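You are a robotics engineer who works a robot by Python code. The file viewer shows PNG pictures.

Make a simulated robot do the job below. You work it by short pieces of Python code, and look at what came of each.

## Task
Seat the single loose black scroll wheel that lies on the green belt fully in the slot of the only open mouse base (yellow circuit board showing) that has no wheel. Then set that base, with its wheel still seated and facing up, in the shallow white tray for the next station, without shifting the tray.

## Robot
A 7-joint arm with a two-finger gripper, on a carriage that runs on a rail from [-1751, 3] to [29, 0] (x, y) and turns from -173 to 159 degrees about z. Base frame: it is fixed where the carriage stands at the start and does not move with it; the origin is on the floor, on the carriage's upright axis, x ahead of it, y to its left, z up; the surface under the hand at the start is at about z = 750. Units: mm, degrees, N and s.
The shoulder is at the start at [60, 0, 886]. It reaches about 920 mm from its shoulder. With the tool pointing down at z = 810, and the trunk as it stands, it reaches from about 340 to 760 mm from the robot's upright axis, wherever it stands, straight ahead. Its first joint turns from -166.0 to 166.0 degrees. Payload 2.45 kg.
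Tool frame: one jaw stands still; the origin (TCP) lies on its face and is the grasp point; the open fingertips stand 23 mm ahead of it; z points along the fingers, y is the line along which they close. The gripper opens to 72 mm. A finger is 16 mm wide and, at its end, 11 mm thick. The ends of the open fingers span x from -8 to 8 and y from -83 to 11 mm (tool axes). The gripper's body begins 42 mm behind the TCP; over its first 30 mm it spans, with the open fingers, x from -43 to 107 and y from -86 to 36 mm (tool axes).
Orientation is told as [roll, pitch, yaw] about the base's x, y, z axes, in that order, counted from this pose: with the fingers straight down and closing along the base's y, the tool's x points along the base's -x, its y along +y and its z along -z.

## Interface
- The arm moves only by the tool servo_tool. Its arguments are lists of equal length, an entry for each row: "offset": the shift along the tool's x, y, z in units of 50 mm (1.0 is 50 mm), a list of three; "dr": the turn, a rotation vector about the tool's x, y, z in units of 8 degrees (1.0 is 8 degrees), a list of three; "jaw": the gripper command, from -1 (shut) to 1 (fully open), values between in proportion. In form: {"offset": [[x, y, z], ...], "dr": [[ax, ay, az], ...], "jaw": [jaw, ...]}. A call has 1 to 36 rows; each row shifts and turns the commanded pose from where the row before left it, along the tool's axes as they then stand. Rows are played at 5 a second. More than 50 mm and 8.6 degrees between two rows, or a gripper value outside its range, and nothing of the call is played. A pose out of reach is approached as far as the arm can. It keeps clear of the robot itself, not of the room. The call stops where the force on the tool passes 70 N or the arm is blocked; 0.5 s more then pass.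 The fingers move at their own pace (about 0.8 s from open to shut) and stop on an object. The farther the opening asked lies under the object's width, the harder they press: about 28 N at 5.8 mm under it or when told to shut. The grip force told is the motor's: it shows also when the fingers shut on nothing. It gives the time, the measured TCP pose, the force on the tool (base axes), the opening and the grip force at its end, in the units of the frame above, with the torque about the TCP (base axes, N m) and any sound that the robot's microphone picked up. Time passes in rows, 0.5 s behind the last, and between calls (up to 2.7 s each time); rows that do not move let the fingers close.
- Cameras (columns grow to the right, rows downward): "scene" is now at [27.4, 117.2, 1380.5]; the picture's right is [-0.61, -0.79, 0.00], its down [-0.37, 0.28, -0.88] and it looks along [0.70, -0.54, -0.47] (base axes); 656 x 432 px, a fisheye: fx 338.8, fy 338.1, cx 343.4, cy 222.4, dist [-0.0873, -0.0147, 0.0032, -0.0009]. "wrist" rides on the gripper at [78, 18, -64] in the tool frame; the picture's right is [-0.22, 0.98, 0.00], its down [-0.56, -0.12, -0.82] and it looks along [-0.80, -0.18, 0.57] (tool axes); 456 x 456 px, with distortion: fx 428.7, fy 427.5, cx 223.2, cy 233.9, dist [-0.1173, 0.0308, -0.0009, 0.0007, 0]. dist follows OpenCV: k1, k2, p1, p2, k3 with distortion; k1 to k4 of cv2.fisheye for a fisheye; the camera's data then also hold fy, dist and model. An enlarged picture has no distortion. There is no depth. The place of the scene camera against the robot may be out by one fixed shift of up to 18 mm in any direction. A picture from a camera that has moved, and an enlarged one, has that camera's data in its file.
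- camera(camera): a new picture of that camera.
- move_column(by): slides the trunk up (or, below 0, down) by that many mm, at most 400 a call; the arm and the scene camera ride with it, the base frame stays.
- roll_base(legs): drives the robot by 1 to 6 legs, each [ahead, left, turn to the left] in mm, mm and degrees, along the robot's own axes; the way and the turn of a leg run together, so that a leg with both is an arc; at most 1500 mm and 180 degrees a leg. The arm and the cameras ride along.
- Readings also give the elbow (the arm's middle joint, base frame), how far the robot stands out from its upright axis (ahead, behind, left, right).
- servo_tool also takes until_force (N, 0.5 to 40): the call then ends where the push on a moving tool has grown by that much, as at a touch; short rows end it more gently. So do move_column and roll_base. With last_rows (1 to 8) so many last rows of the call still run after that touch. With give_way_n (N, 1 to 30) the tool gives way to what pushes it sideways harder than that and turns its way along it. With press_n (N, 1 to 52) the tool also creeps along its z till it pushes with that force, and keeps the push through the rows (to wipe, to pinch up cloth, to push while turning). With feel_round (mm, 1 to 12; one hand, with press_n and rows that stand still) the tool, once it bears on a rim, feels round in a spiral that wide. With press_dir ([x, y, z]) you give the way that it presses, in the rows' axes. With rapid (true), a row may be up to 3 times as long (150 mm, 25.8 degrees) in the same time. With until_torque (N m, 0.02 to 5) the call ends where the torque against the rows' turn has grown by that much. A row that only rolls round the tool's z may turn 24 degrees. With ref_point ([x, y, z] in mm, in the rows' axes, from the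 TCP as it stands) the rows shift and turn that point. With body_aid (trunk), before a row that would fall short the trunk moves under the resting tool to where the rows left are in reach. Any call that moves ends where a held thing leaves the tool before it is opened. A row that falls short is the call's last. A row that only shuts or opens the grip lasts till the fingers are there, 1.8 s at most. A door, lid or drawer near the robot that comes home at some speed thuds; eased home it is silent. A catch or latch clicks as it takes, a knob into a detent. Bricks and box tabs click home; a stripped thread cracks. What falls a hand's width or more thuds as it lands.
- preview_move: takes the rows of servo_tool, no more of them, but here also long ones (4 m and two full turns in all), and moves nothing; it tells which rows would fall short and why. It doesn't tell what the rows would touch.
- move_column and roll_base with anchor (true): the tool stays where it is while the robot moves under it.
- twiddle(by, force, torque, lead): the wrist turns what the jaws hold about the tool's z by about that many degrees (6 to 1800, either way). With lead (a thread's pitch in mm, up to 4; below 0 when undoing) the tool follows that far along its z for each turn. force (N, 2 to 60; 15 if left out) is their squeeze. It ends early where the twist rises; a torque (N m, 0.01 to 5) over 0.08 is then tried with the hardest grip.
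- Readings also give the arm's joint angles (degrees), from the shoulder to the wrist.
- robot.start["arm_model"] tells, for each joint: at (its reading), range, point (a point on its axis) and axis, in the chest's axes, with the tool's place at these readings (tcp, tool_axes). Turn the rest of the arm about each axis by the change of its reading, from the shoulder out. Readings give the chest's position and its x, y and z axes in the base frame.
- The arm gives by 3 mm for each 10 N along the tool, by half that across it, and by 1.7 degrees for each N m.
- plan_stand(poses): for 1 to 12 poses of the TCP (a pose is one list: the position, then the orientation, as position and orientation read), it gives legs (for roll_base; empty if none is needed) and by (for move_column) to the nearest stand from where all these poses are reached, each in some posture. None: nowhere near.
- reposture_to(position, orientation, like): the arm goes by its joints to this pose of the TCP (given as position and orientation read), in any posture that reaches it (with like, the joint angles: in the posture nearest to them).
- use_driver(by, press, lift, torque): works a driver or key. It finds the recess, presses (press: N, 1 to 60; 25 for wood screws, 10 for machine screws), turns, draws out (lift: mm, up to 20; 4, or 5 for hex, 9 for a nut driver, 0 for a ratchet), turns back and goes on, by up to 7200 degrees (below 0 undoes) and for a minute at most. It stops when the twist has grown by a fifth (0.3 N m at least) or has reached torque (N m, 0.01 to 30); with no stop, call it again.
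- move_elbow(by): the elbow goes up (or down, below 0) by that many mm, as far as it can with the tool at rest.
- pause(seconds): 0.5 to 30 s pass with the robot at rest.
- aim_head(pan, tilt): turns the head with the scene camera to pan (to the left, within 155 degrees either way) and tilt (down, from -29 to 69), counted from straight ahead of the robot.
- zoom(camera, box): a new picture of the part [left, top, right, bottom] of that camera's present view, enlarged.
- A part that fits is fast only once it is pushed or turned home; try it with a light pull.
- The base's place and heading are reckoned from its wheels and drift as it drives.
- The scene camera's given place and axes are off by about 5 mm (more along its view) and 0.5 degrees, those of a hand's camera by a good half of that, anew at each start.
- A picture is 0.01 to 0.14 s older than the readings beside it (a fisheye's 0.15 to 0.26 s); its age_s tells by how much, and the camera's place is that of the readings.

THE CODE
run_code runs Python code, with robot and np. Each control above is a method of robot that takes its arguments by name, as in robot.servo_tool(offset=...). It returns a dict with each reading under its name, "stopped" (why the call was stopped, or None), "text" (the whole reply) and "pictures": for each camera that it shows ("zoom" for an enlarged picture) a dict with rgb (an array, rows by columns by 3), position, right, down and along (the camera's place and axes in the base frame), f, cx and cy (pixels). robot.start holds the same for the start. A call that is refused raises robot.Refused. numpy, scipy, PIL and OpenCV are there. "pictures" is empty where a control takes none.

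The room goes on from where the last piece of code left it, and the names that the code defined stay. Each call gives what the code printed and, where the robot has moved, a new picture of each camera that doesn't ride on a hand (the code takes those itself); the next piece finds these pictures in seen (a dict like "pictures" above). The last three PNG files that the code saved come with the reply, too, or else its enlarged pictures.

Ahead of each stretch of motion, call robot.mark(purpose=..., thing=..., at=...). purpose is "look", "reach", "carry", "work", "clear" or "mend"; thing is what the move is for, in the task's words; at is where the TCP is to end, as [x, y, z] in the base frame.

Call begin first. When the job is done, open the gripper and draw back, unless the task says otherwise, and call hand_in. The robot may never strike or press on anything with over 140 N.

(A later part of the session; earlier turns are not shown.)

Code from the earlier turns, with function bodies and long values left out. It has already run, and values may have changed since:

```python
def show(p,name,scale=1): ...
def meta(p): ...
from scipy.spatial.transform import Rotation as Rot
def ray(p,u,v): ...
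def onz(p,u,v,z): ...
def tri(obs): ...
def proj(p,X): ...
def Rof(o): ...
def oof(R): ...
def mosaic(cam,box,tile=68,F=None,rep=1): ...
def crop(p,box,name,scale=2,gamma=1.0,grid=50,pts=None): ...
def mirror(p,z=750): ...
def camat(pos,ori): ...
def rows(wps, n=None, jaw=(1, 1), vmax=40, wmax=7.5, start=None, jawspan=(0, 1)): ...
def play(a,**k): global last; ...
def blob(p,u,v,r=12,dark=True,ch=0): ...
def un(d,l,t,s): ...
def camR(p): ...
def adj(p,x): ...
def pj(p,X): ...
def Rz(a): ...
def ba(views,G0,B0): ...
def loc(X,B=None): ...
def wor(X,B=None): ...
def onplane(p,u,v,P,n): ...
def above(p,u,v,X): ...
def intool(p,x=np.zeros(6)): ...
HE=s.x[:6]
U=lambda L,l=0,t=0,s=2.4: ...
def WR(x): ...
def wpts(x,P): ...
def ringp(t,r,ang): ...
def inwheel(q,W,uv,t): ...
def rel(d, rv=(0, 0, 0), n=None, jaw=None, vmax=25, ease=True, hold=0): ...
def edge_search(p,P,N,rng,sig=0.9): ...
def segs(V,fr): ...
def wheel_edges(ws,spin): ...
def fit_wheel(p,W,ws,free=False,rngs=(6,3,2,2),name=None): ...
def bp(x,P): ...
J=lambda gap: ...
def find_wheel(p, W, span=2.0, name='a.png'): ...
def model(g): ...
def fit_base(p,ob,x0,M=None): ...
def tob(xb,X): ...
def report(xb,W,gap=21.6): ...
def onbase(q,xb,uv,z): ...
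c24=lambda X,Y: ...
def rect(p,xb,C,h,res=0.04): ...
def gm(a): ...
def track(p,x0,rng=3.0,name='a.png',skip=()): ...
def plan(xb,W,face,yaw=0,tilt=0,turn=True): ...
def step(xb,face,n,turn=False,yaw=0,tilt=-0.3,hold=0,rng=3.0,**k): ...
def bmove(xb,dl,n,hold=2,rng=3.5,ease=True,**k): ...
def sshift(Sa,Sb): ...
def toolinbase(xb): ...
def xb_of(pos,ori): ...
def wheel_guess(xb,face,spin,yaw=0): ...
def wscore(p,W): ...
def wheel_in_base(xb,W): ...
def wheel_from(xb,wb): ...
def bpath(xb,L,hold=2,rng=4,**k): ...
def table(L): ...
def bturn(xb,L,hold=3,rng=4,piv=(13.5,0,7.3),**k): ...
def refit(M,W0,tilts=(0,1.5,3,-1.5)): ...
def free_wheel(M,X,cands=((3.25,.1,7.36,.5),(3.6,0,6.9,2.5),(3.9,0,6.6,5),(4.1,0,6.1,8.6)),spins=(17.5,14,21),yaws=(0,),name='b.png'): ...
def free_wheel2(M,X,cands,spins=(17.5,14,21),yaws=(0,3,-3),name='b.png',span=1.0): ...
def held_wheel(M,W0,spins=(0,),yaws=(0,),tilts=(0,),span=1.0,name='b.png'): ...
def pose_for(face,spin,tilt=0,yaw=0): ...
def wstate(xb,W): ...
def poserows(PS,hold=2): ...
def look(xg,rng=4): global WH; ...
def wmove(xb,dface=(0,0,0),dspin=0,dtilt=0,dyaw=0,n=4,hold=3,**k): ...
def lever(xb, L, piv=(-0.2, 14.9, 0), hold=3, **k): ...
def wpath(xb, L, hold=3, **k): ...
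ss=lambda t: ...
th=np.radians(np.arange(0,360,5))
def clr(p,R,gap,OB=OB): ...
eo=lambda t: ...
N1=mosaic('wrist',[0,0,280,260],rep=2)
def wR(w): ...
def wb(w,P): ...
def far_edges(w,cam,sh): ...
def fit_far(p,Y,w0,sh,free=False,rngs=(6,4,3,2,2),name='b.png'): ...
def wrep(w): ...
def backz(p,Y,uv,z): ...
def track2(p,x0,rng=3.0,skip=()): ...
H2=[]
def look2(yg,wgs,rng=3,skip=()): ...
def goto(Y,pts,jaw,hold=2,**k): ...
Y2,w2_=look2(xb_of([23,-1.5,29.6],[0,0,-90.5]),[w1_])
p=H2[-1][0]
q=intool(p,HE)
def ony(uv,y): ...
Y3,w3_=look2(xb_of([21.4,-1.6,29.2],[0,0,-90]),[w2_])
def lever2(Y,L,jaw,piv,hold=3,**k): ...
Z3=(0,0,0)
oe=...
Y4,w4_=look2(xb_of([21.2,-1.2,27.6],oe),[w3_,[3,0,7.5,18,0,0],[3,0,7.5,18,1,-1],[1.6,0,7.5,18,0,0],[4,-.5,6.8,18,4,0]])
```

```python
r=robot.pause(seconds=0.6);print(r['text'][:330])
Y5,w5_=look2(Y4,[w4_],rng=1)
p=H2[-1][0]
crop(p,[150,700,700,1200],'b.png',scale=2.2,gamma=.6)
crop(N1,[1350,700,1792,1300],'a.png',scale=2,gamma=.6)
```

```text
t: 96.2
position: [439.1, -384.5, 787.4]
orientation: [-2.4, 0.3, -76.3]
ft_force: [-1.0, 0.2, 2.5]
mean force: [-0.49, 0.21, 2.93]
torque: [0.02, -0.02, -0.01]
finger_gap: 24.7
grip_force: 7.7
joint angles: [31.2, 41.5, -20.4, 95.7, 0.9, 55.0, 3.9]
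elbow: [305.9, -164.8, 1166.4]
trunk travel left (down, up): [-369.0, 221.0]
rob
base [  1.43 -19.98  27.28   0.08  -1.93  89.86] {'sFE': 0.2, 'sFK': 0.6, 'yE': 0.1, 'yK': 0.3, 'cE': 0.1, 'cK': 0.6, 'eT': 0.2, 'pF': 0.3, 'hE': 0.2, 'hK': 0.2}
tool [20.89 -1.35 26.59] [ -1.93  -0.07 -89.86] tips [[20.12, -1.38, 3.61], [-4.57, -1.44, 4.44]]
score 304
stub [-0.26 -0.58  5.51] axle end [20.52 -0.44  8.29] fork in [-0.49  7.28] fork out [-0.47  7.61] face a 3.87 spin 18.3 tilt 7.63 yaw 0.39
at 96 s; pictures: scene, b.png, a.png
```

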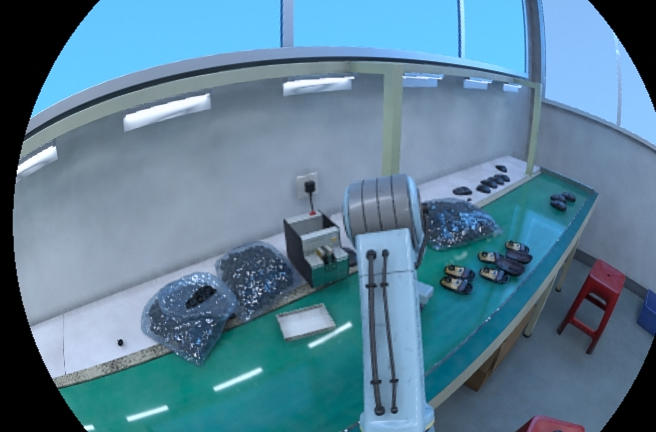

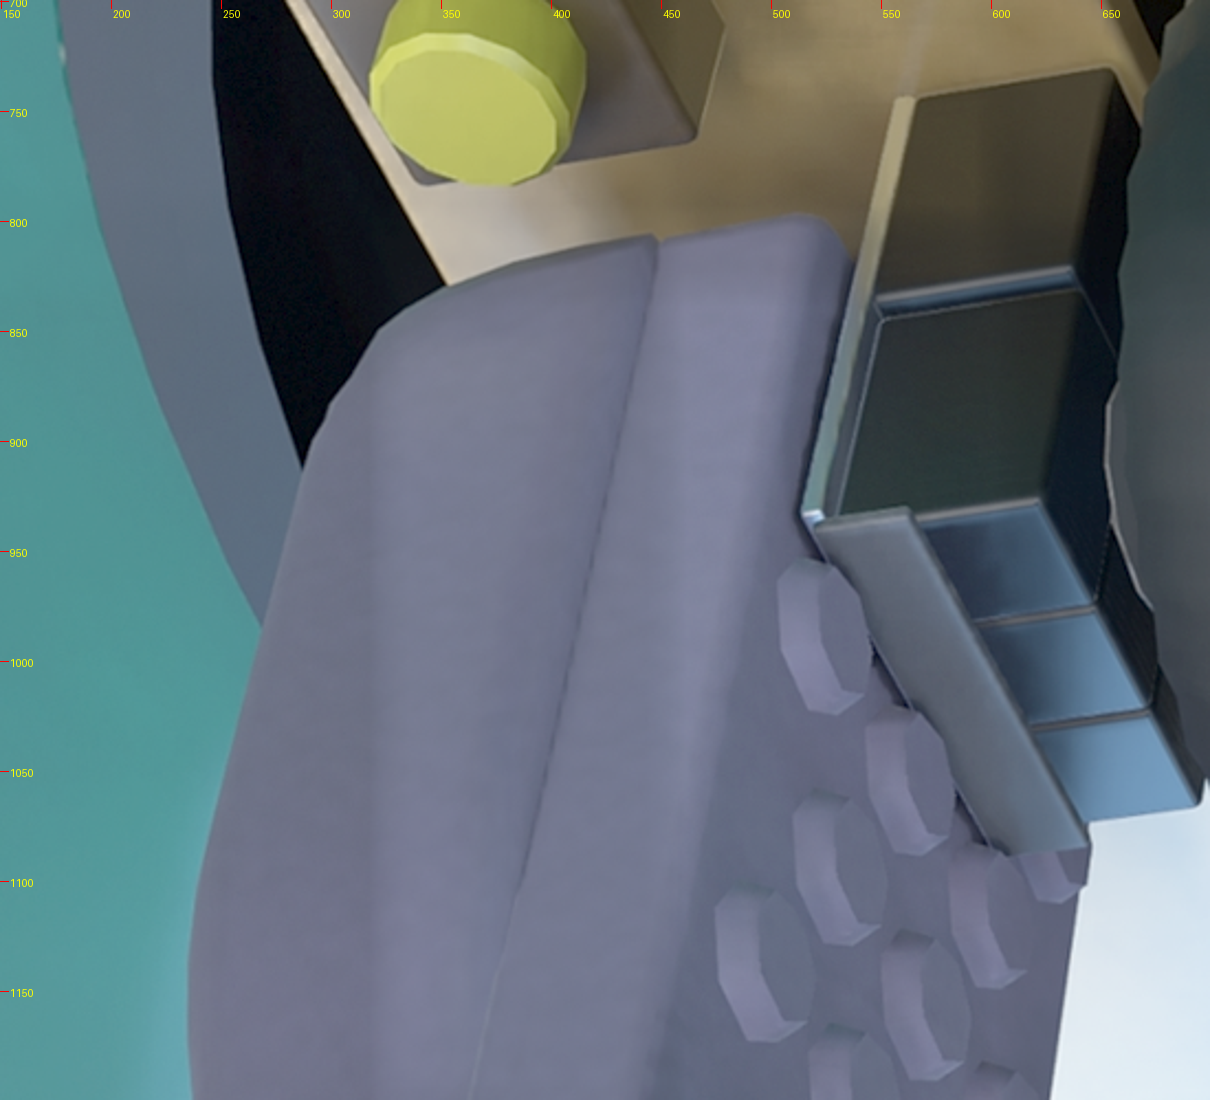

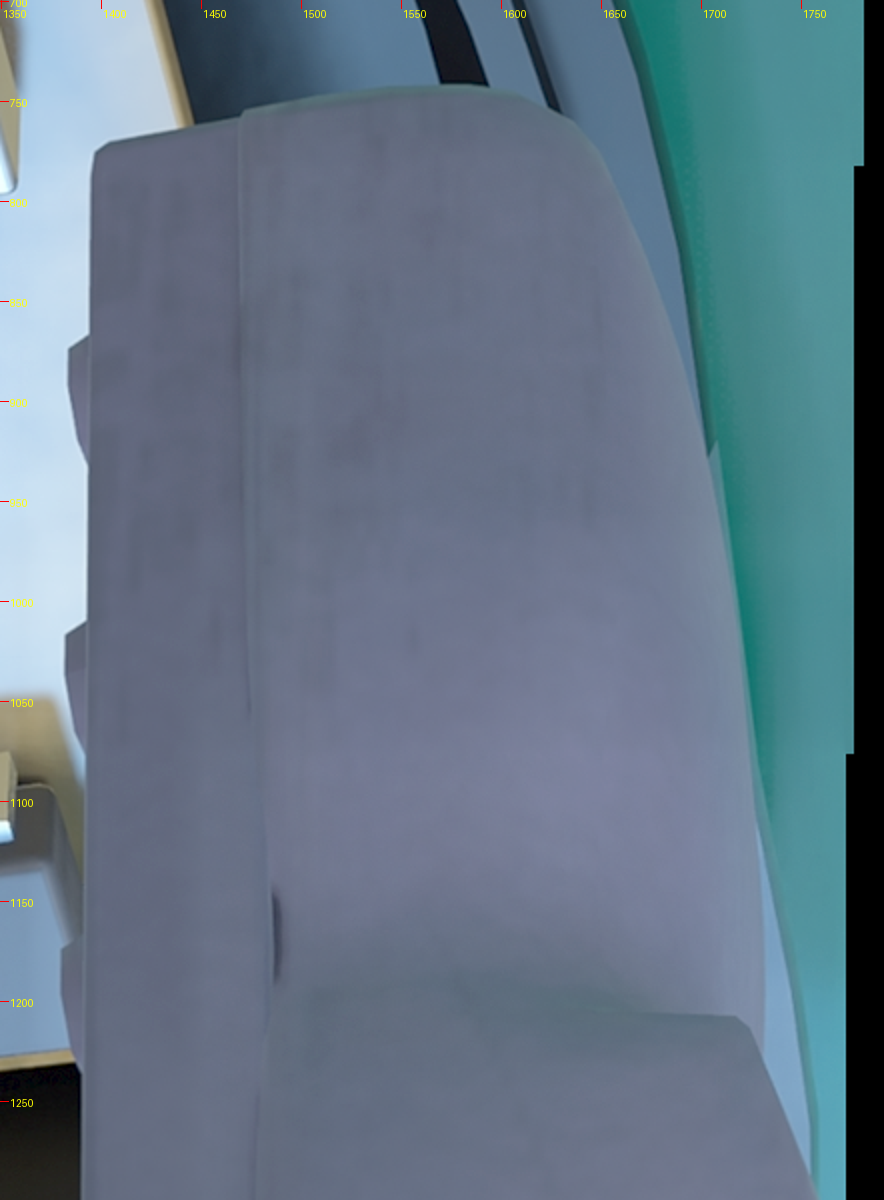

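```python
pe,oe=lever2(Y5,[((0,0,-.9),Z3),((0,0,-.8),(0,.4,0)),((0,0,-.4),(0,.5,0)),(Z3,(0,.4,0))],J(22.9),(-4.3,0,10))
Y6,w6_=look2(xb_of([20.9,-1.3,26.1],oe),[w5_,[3,0,7.5,18,0,0],[3,0,7.5,18,1,-1],[1.6,0,7.5,18,0,0],[4,-.5,6.8,18,4,0]])
```

```text
t: 97.7
position: [439.4, -382.5, 787.1]
orientation: [-3.8, 0.2, -76.2]
ft_force: [0.1, 1.2, 8.8]
mean force: [-0.64, 0.91, 9.13]
torque: [0.04, -0.07, -0.01]
finger_gap: 24.7
grip_force: 8.1
joint angles: [30.3, 42.0, -21.2, 95.0, -0.2, 56.0, 4.6]
elbow: [309.4, -161.9, 1166.3]
joints allow a turn about the tool's z of: [270.0, -220.0]
trunk travel left (down, up): [-369.0, 221.0]
robot x, y, heading: [-1.2, 1.6, 0.1]
stands out: [512.0, 1962.0, 219.0, 440.0]
chest position: [-0.8, 0.1, 887.0]
chest axes: [[1.0, 0.0, 0.0004], [0.0, 1.0, -0.0003], [-0.0004, 0.0003, 1.0]]
head pan, tilt: [-37.7, 27.8]
base [  1.4  -19.94  27.25  -0.04  -2.48  89.91] {'sFE': 0.2, 'sFK': 0.6, 'yE': 0.2, 'yK': 0.5, 'cE': 0.2, 'cK': 0.7, 'eT': 0.2, 'pF': 0.2, 'hE': 0.2, 'hK': 0.3}
tool [21.11 -1.39 26.36] [ -2.48   0.04 -89.91] tips [[20.11, -1.38, 3.38], [-4.57, -1.41, 4.46]]
score 303
stub [-0.26 -0.57  5.52] axle end [20.54 -0.43  8.22] fork in [-0.48  7.24] fork out [-0.47  7.55] face a 3.88 spin 18.3 tilt 7.40 yaw 0.37
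at 98 s; pictures: scene, b.png, a.png
```

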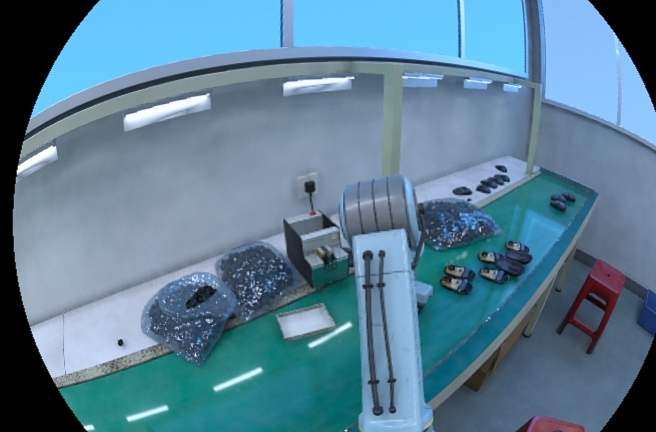

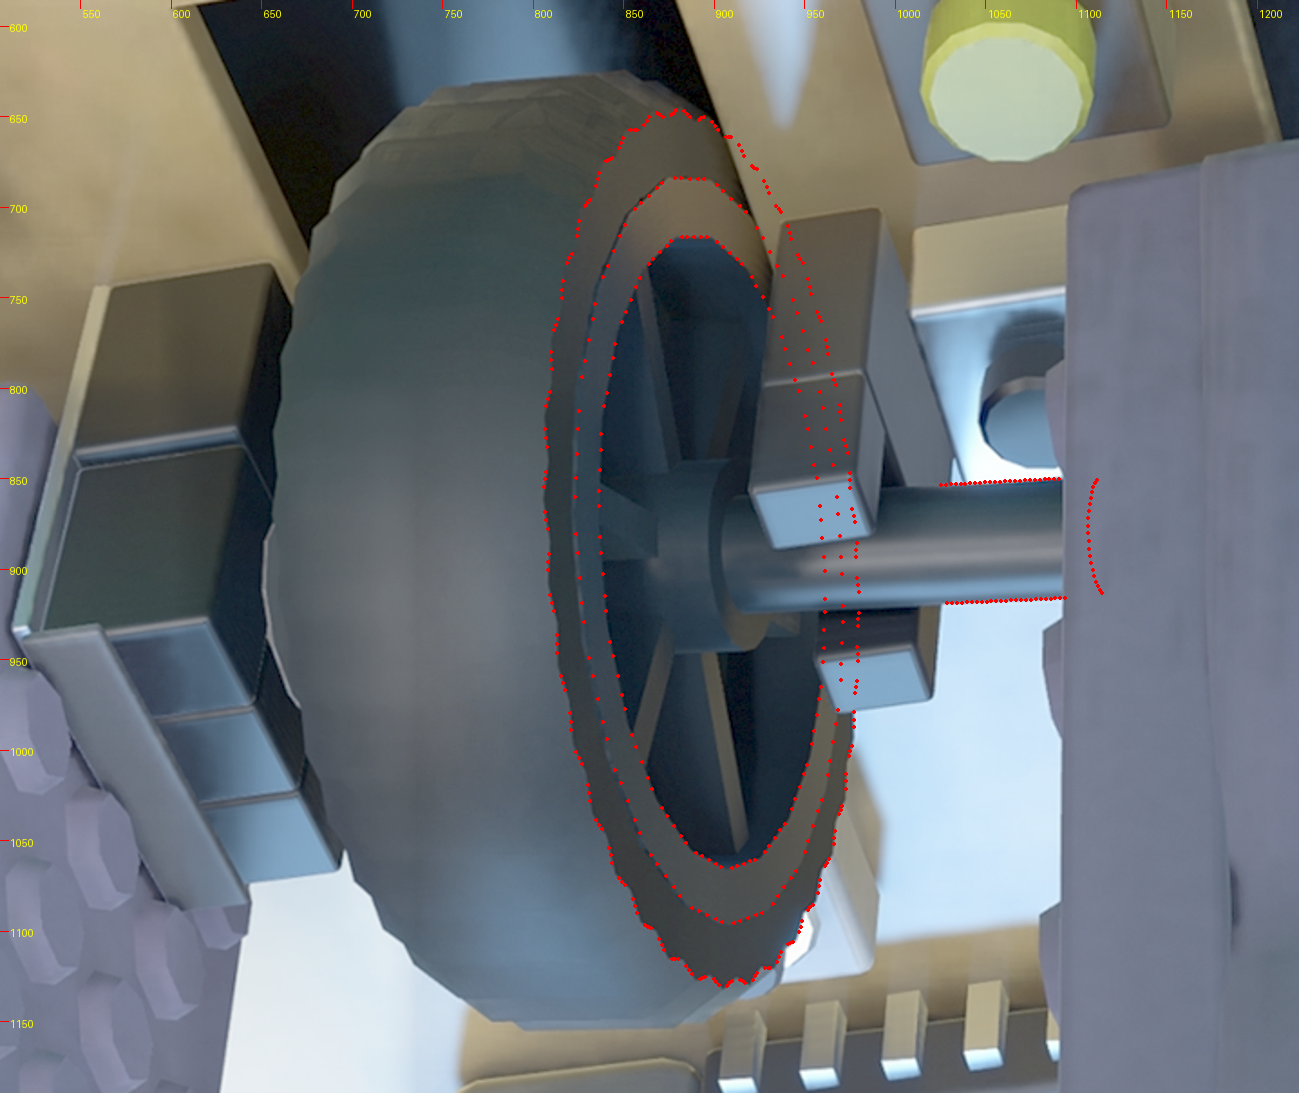

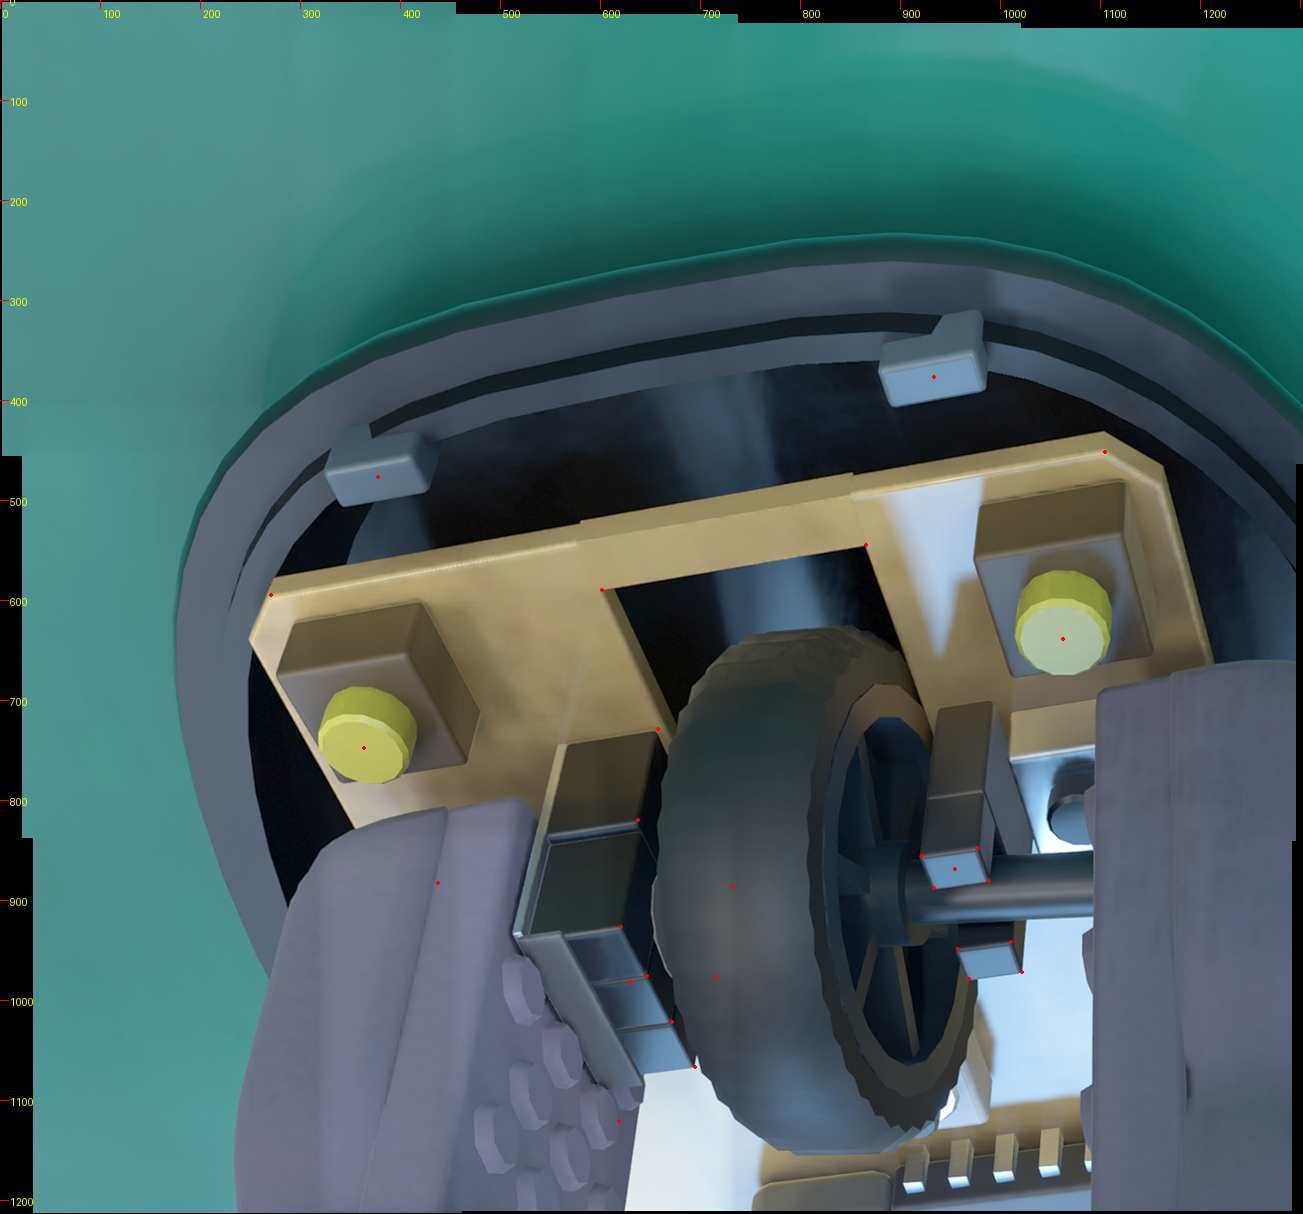

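```python
robot.mark(purpose='mend',thing='scroll wheel leaning in the slot',at=[437.2,-384.3,790.6])
p,o=toolinbase(Y6);R=Rof(o);PS=[(p,R)];c=np.array([-4.3,0,10.])
for d,rv in[((0,0,1.8),(0,-1.2,0)),((0,0,1.8),(0,-1.0,.2)),(Z3,Z3),(Z3,Z3),((.6,0,1.0),(0,-1.0,.2)),((.5,0,.9),(0,-.9,0))]:
    Q_=Rot.from_rotvec(rv,degrees=True).as_matrix();p=c+Q_@(p-c)+d;R=Q_@R;c=c+d;PS.append((p,R))
c=p+R@[0,0,22.]
for d,rv in[((.2,0,.9),(0,-2.5,0)),((0,0,.7),(0,-2.5,0))]:
    Q_=Rot.from_rotvec(rv,degrees=True).as_matrix();p=c+Q_@(p-c)+d;R=Q_@R;c=c+d;PS.append((p,R))
A=poserows(PS,1);A['jaw']=[J(22.9)]+[J(29)]*(len(A['offset'])-1);play(A)
Y7,w7_=look2(xb_of([19.6,-1.3,30.1],[5,0,-90]),[w2_,w3_,[4,-1,6,18,8,3],[4,0,6,18,8,-2]])
```

```text
t: 99.8
position: [438.1, -384.2, 791.6]
orientation: [5.1, -0.1, -75.7]
ft_force: [0.6, 0.4, -0.5]
torque: [-0.01, 0.01, 0.0]
finger_gap: 28.2
grip_force: 0.1
joint angles: [36.4, 39.0, -15.5, 98.7, 7.8, 49.9, -1.0]
elbow: [284.2, -175.2, 1177.8]
joints allow a turn about the tool's z of: [270.0, -220.0]
trunk travel left (down, up): [-369.0, 221.0]
robot x, y, heading: [-1.2, 1.6, 0.1]
stands out: [481.0, 1962.0, 219.0, 448.0]
chest position: [-0.4, -0.1, 886.9]
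chest axes: [[1.0, 0.0, -0.0001], [0.0, 1.0, -0.0001], [0.0001, 0.0001, 1.0]]
head pan, tilt: [-37.7, 27.8]
base [  1.83 -22.6   29.47   0.28   4.8   89.69] {'sFE': 0.7, 'sFK': 0.8, 'yE': 0.5, 'yK': 1.0, 'cE': 0.8, 'cK': 2.4, 'eT': 0.5, 'pF': 0.2, 'chip': 0.4, 'hE': 0.1, 'hK': 0.6}
tool [20.07 -1.56 31.27] [  4.8   -0.3  -89.69] tips [[21.99, -1.67, 8.35], [-6.11, -1.83, 5.99]]
score 336
stub [-0.09 -0.63  5.37] axle end [20.65 -0.38  8.45] fork in [-0.47  7.31] fork out [-0.44  7.67] face a 4.03 spin 19.0 tilt 8.46 yaw 0.69
at 100 s; pictures: scene, b.png, a.png
```

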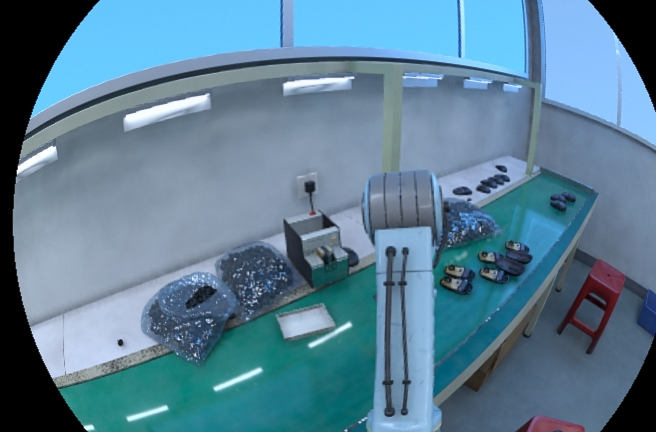

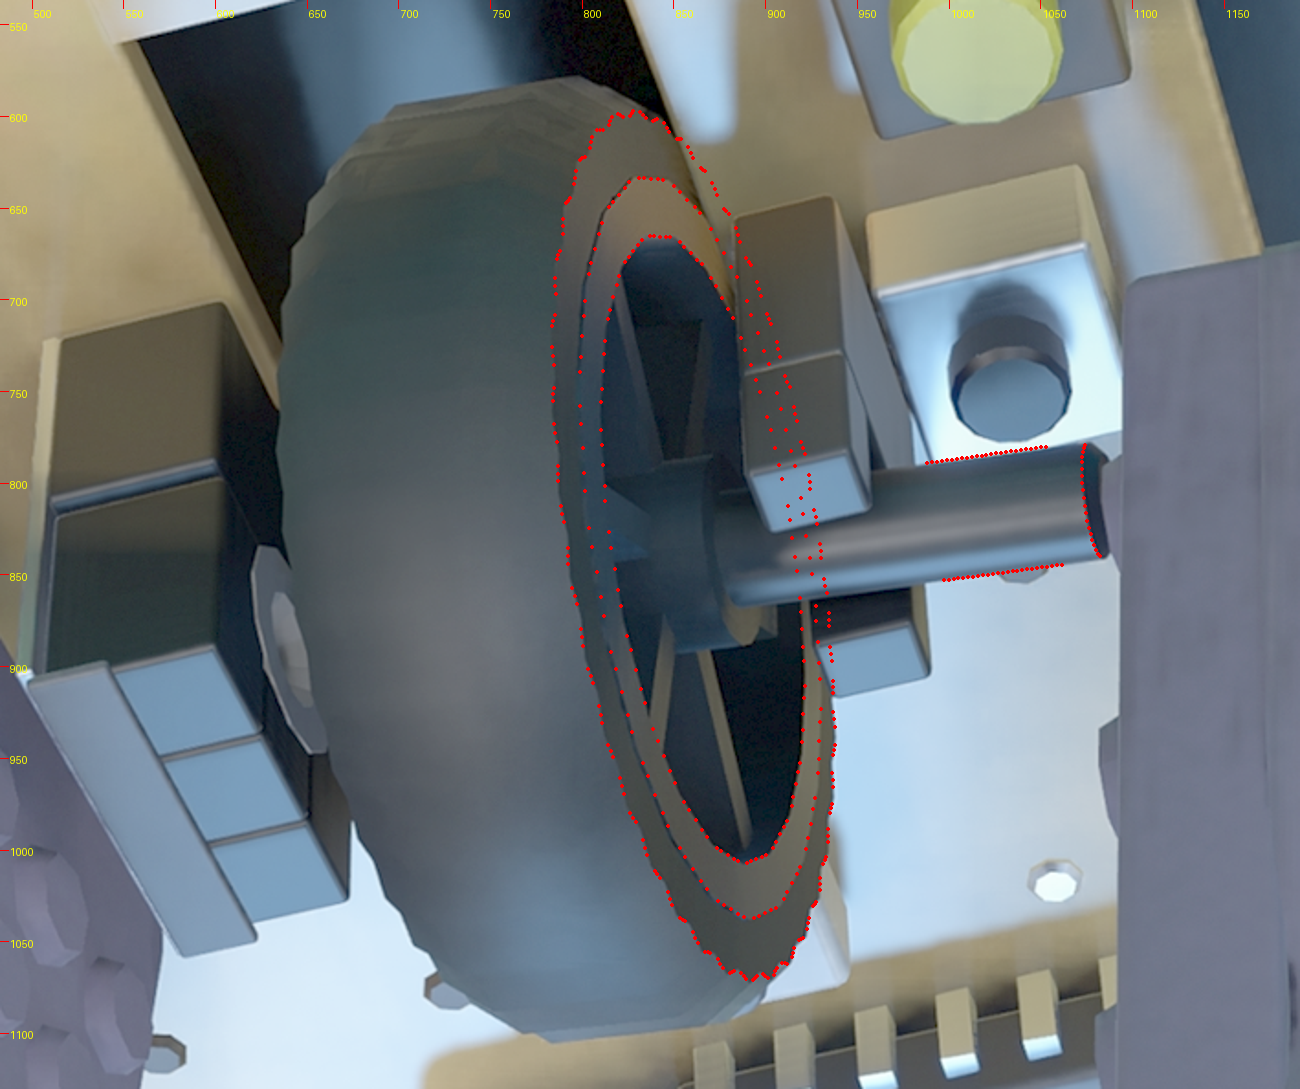

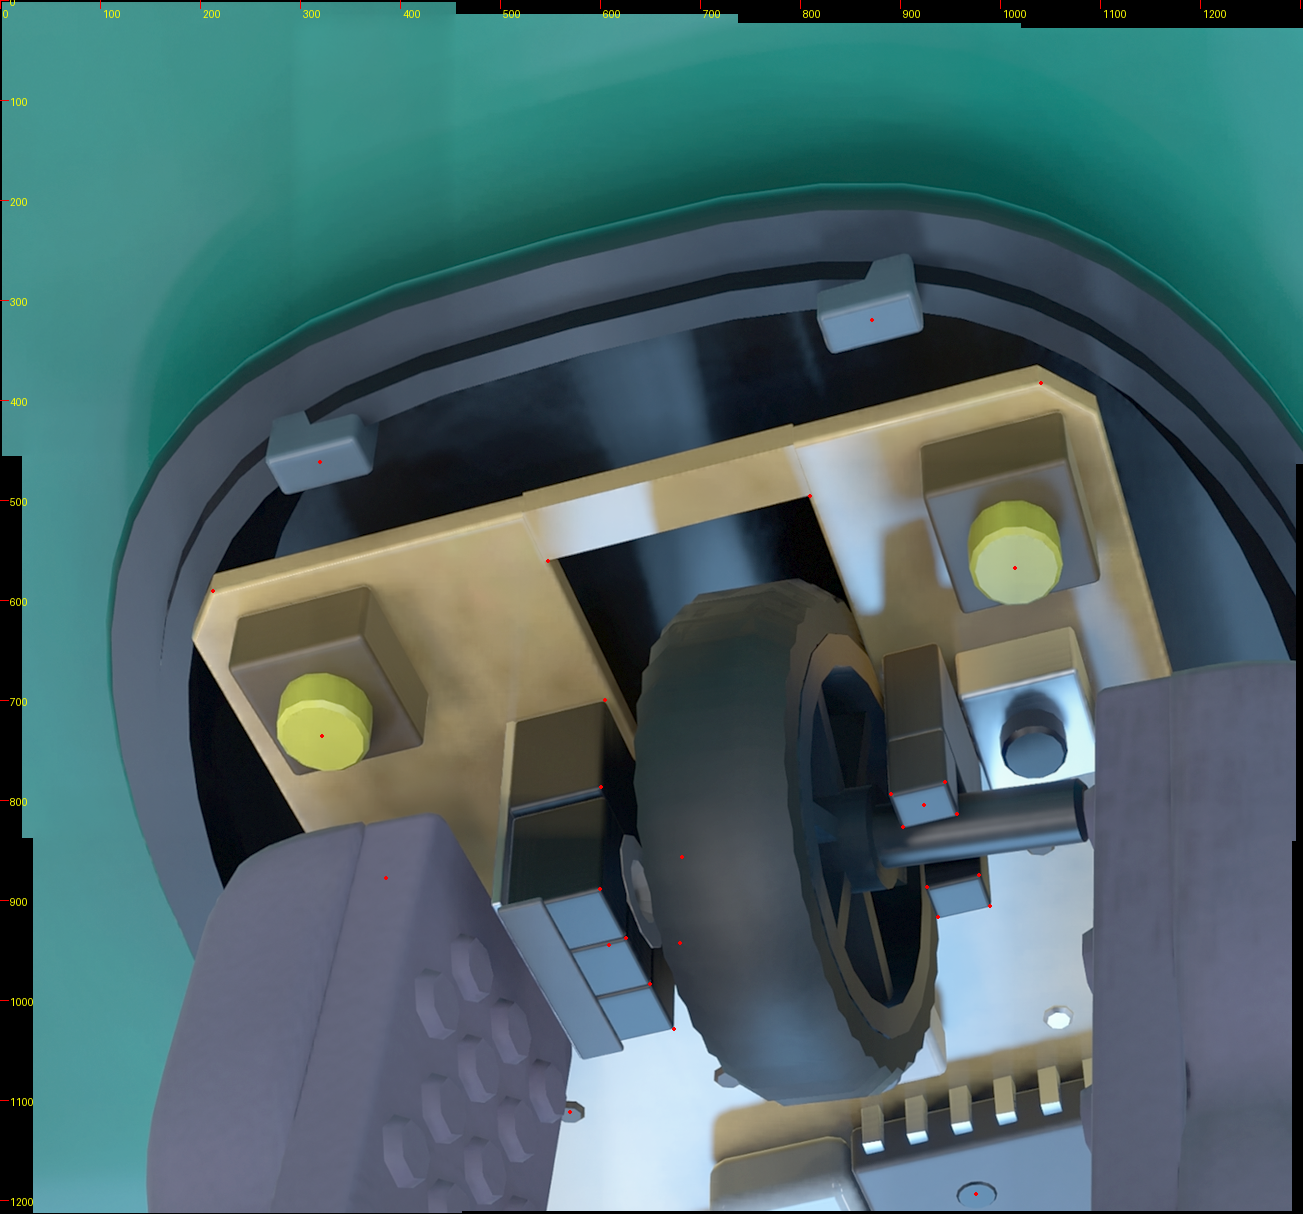

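```python
Zr=mosaic('wrist',[110,120,178,188],rep=10)
q=intool(Zr,HE);c=pj(q,bp(Y7,np.array([[0,0,7.5]])))[0];print(c,Zr['rgb'].shape)
crop(Zr,[c[0]-50,c[1]-70,c[0]+50,c[1]+70],'a.png',scale=9,gamma=.55,grid=0)
t=np.radians(np.arange(0,360,10))
pts=np.concatenate([np.stack([a+0*t,r*np.cos(t),7.5+r*np.sin(t)],1) for a,r in((.1,1.5),(.1,2.75))])
crop(Zr,[c[0]-50,c[1]-70,c[0]+50,c[1]+70],'b.png',scale=9,gamma=.55,grid=0,pts=pj(q,bp(Y7,pts)))
```

```text
[201.64 170.18] (419, 419, 3)
at 100 s; pictures: a.png, b.png
```

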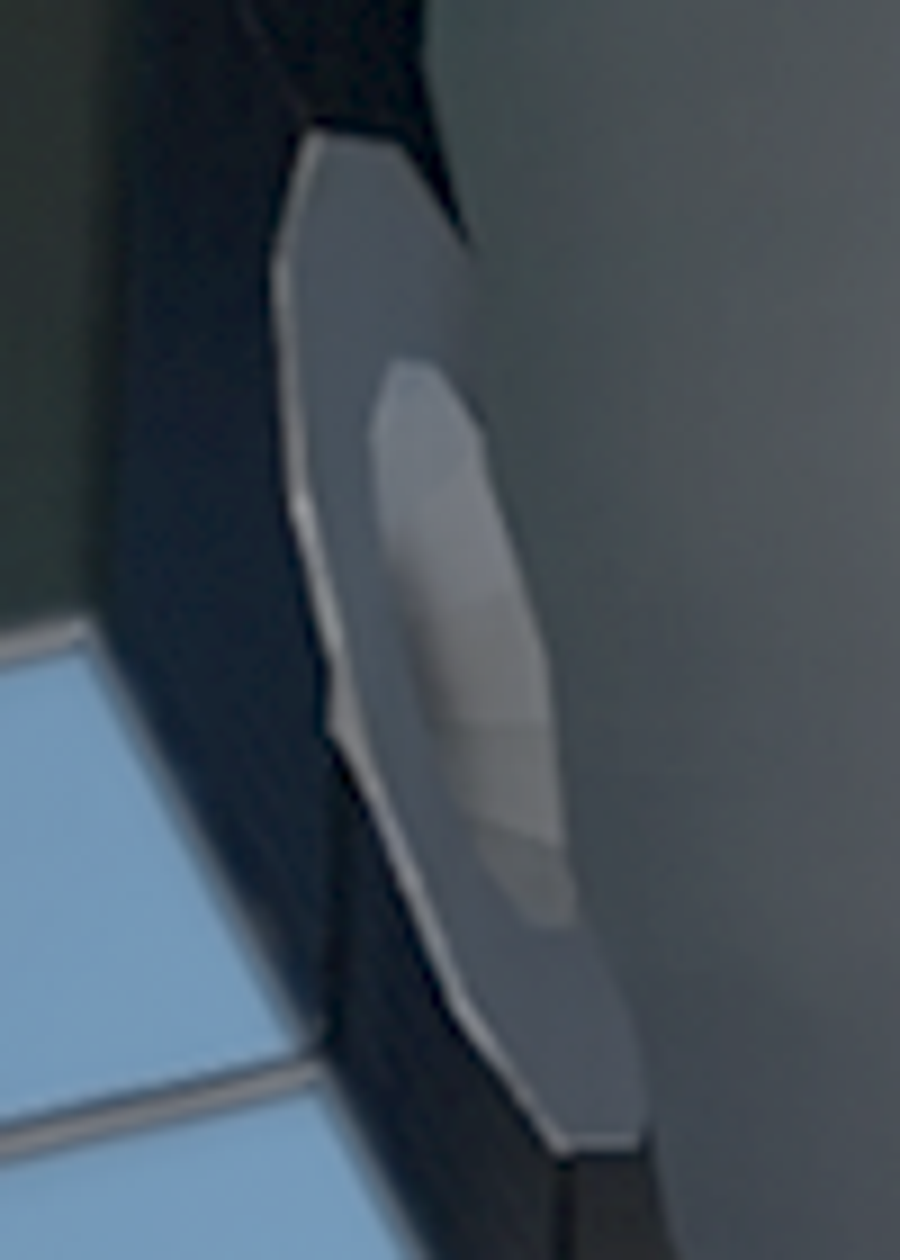

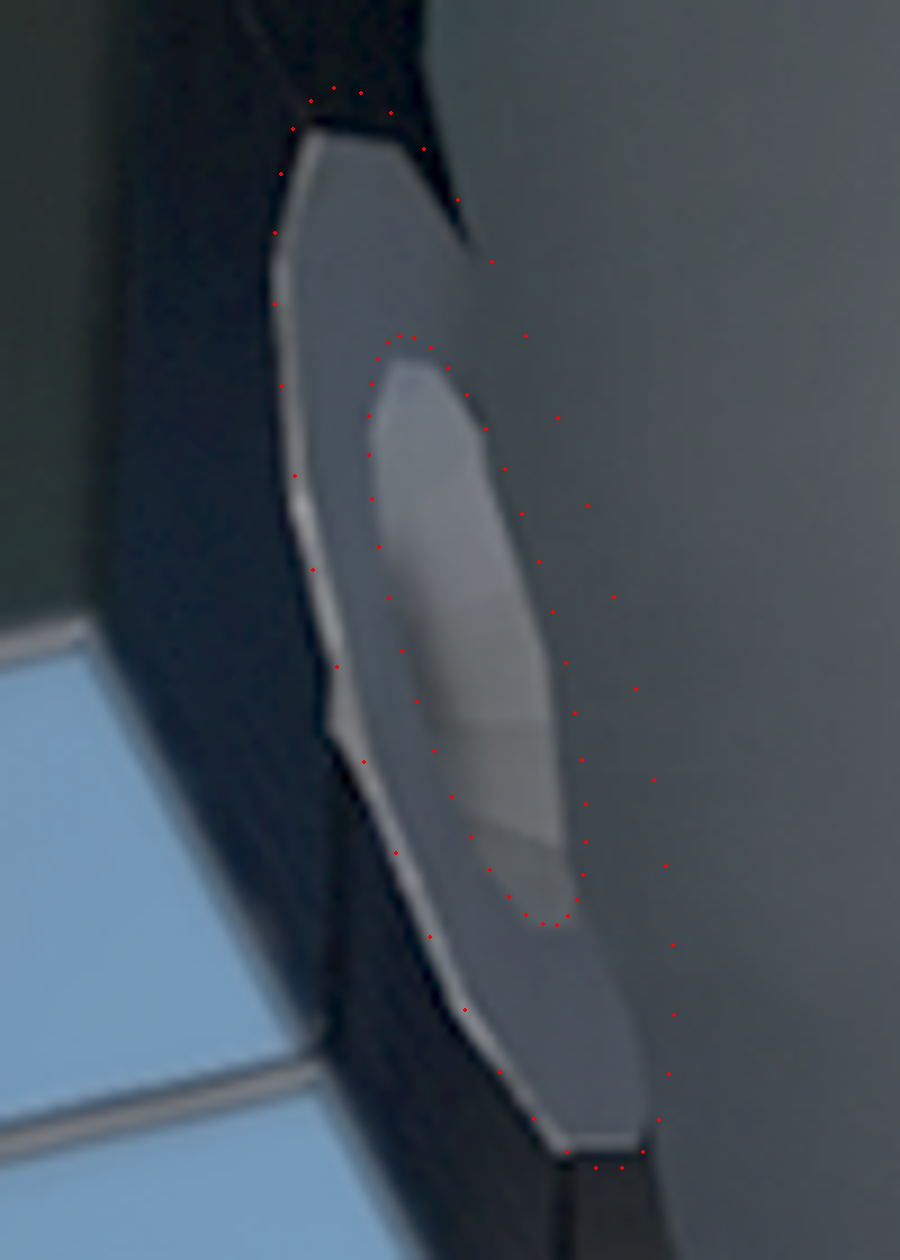

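```python
robot.mark(purpose='work',thing='scroll wheel pressed home in the slot of the mouse base',at=[434.2,-384.9,788.2])
d=np.array([-4.0,.3,-3.4])/6
pe,oe=lever2(Y7,[(d,Z3)]*6,J(29),(0,0,0),hold=2)
WG=[[3,0,7.5,19,0,0],[3,0,7.5,19,1,-1],[1.6,0,7.5,19,0,0],[4,-.5,6.8,19,4,0],[3.4,-.3,7.2,19,1.5,0],[4,-.5,6.4,19,6,0]]
Y8,w8_=look2(xb_of(pe+[1,0,0],oe),[w7_]+WG)
```

```text
t: 101.4
position: [433.3, -384.0, 787.4]
orientation: [5.4, 0.2, -75.6]
ft_force: [-0.3, -0.1, 0.8]
mean force: [0.45, -0.18, 0.29]
torque: [0.02, 0.02, 0.01]
finger_gap: 28.2
grip_force: 0.1
joint angles: [37.3, 38.9, -15.0, 99.4, 8.5, 49.3, -1.9]
elbow: [283.4, -178.7, 1177.6]
joints allow a turn about the tool's z of: [270.0, -220.0]
trunk travel left (down, up): [-369.0, 221.0]
robot x, y, heading: [-1.2, 1.6, 0.1]
stands out: [475.0, 1962.0, 218.0, 450.0]
chest position: [-0.5, -0.2, 886.9]
chest axes: [[1.0, 0.0, 0.0], [0.0, 1.0, 0.0], [0.0, 0.0, 1.0]]
head pan, tilt: [-37.7, 27.8]
base [  0.79 -21.63  26.46   0.21   5.2   92.43] {'v2': 0.1, 'sFE': 0.6, 'sFK': 0.1, 'yE': 0.6, 'yK': 1.1, 'cE': 0.5, 'cK': 1.2, 'eT': 0.2, 'pF': 0.3, 'hE': 0.2, 'hK': 0.1}
tool [19.09 -1.6  28.32] [  5.2    0.01 -92.42] tips [[21.18, -1.69, 5.41], [-6.88, -0.5, 2.85]]
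score 324
stub [-0.07 -0.56  5.43] axle end [20.67 -0.33  8.53] fork in [-0.41  7.37] fork out [-0.39  7.74] face a 4.05 spin 19.4 tilt 8.48 yaw 0.63
at 101 s; pictures: scene, b.png, a.png
```

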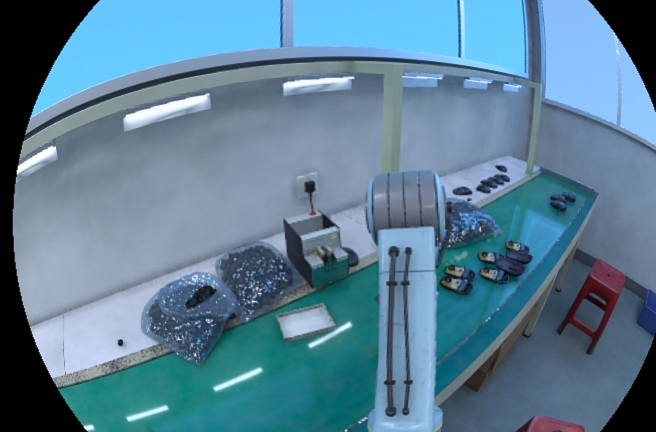

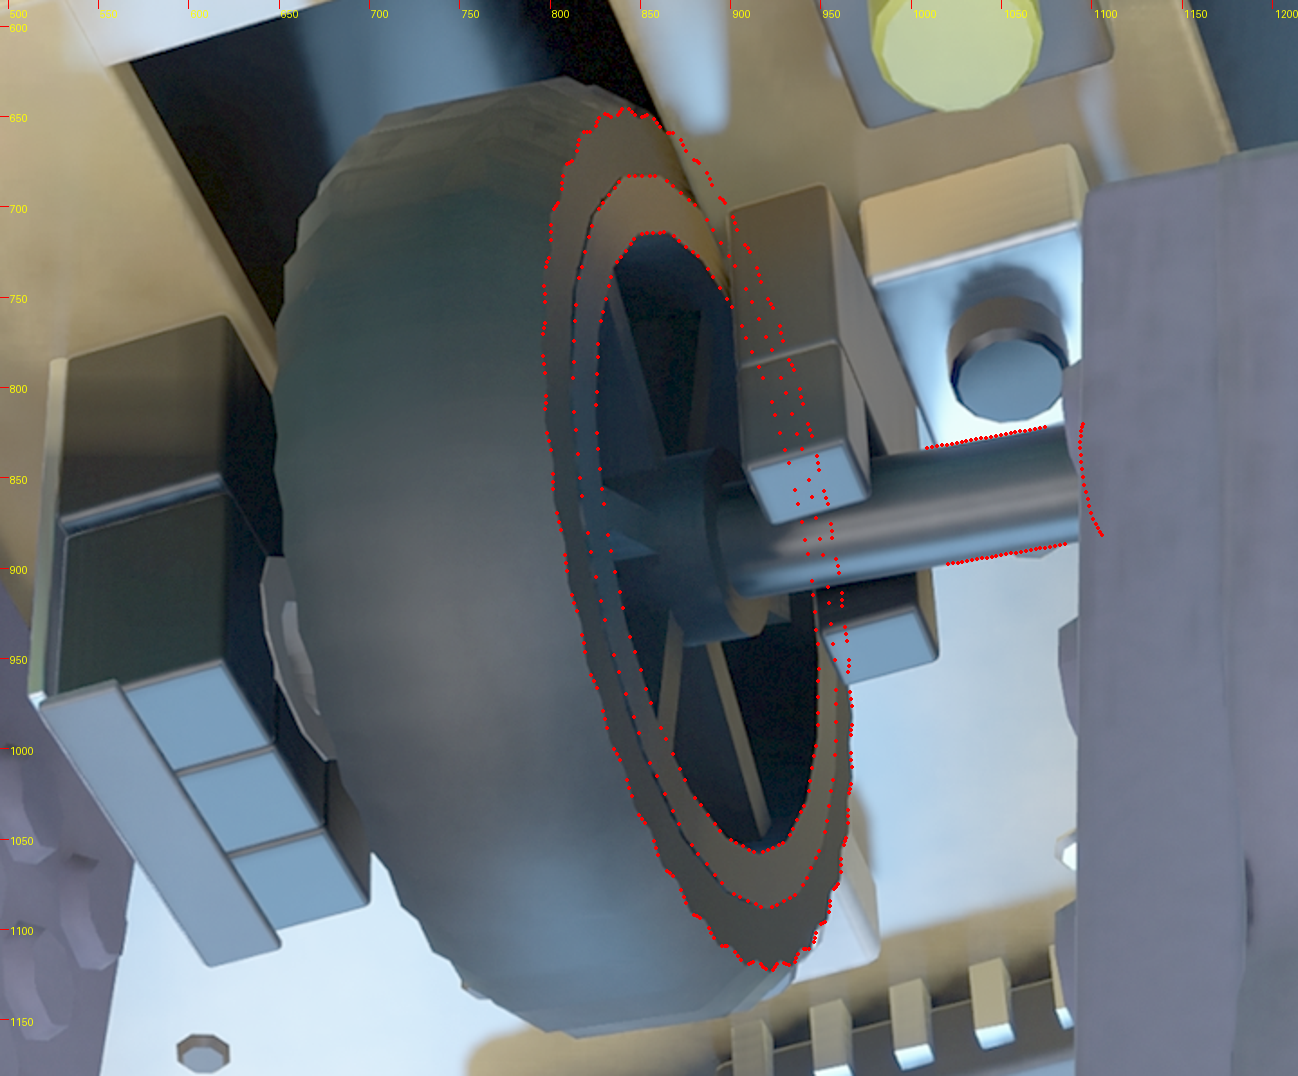

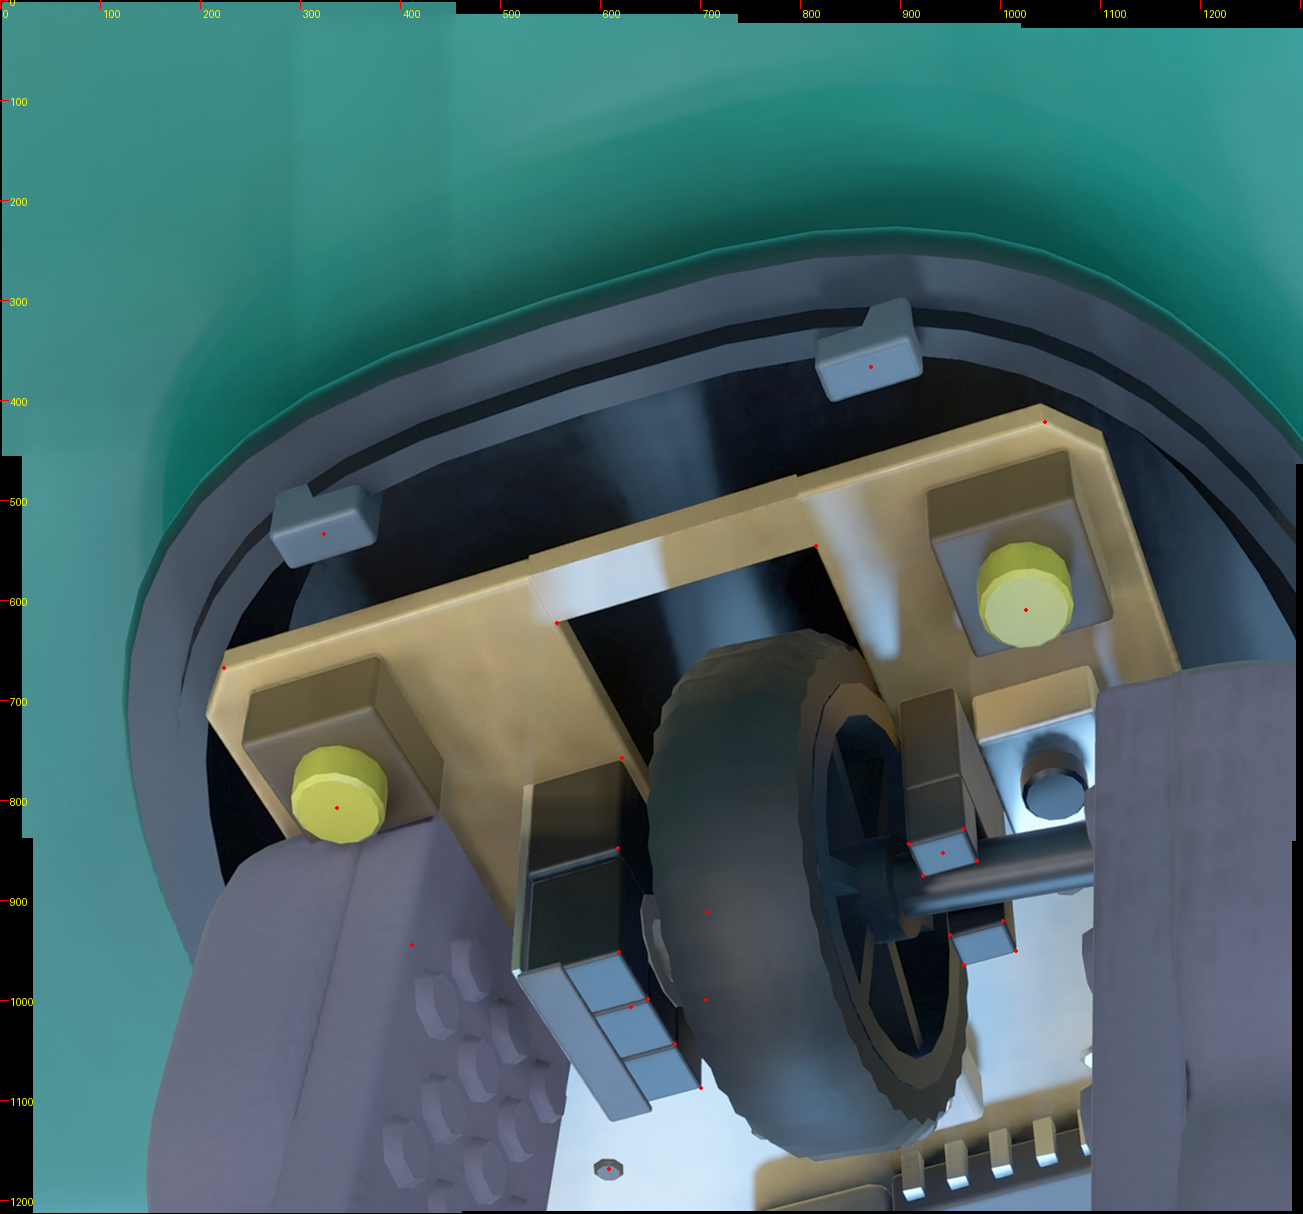

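```python
ET=np.array([0,0,23.])
def epose(e,o): R=Rof(o);return np.array(e,float)-R@ET,R
def epath(Y,L,jaw,hold=2):
    # L: poses of the fixed pad's lower edge (place, orientation) in the mouse base's axes
    p,o=toolinbase(Y);PS=[(p,Rof(o))]+[epose(e,o_) for e,o_ in L];A=poserows(PS,hold);n=len(A['offset'])
    A['jaw']=[jaw]*n if np.isscalar(jaw) else list(jaw)+[jaw[-1]]*(n-len(jaw));return A,PS
e0=tob(Y8,ET)[0];o0=toolinbase(Y8)[1];e1=np.array([19.9,-1.5,12.4]);o1=np.array([-32,0,-88.5]);n=11;L=[]
for i in range(1,n+1):
    t=i/n;e=e0+(e1-e0)*np.array([ss((t-.5)/.5),t,ss(t/.55)])+np.array([1.0,-.4,0])*np.sin(np.pi*min(1,t/.8))**.7+[0,0,1.0*np.sin(np.pi*t)**2]
    L.append((e,o0+(o1-o0)*ss((t-.1)/.9)))
A,PS=epath(Y8,L,J(32),1)
OB2=np.r_[wb(w8_,[[a,r*np.cos(t),r*np.sin(t)] for a,r in((0,10.7),(3.3,11.6),(6.7,10.7),(16.7,1.41),(17.1,1),(14,1.41)) for t in th]),[[a,b,z] for a in(-4.75,0) for b in(-5,5) for z in(6,12.1)],[[15.4,3.7,9.5],[15.4,-3.7,9.5]]]
for (p,R) in PS: print(p+R@ET,oof(R),clr(p,R,31,OB2))
print(robot.preview_move(**A)['text'])
s=robot.camera(camera='scene')['pictures']['scene']
print(onz(s,382,251,750),onz(s,388,248,750),onz(s,313,287,750),onz(s,348,276,750))
```

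```text
[21.18 -1.69  5.41] [  5.2    0.01 -92.42] [0. 5.]
[21.65 -1.86  6.  ] [  5.2    0.01 -92.42] [0.4 4.4]
[21.92 -1.95  7.49] [  4.34   0.01 -92.33] [0.8 4. ]
[22.09 -2.    9.43] [  1.62   0.01 -92.05] [1.3 4. ]
[22.17 -2.01 11.36] [ -2.5    0.01 -91.61] [2.3 3.9]
[22.16 -1.99 12.82] [ -7.57   0.01 -91.08] [3.4 6.1]
[22.03 -1.94 13.38] [-13.12   0.01 -90.49] [3.9 9. ]
[21.64 -1.85 13.23] [-18.69   0.01 -89.9 ] [ 3.6 11.5]
[21.04 -1.72 12.97] [-23.82   0.   -89.36] [ 3.1 13.2]
[20.28 -1.53 12.69] [-28.06   0.   -88.92] [ 2.4 14.3]
[20.01 -1.52 12.48] [-30.94   0.   -88.61] [ 2.  14.9]
[19.9 -1.5 12.4] [-32.    0.  -88.5] [ 1.9 15.1]
every row is in reach
[ 724.12 -589.48  750.  ] [ 725.19 -619.67  750.  ] [ 703.13 -290.25  750.  ] [ 683.61 -407.24  750.  ]
at 101 s; pictures: scene
```

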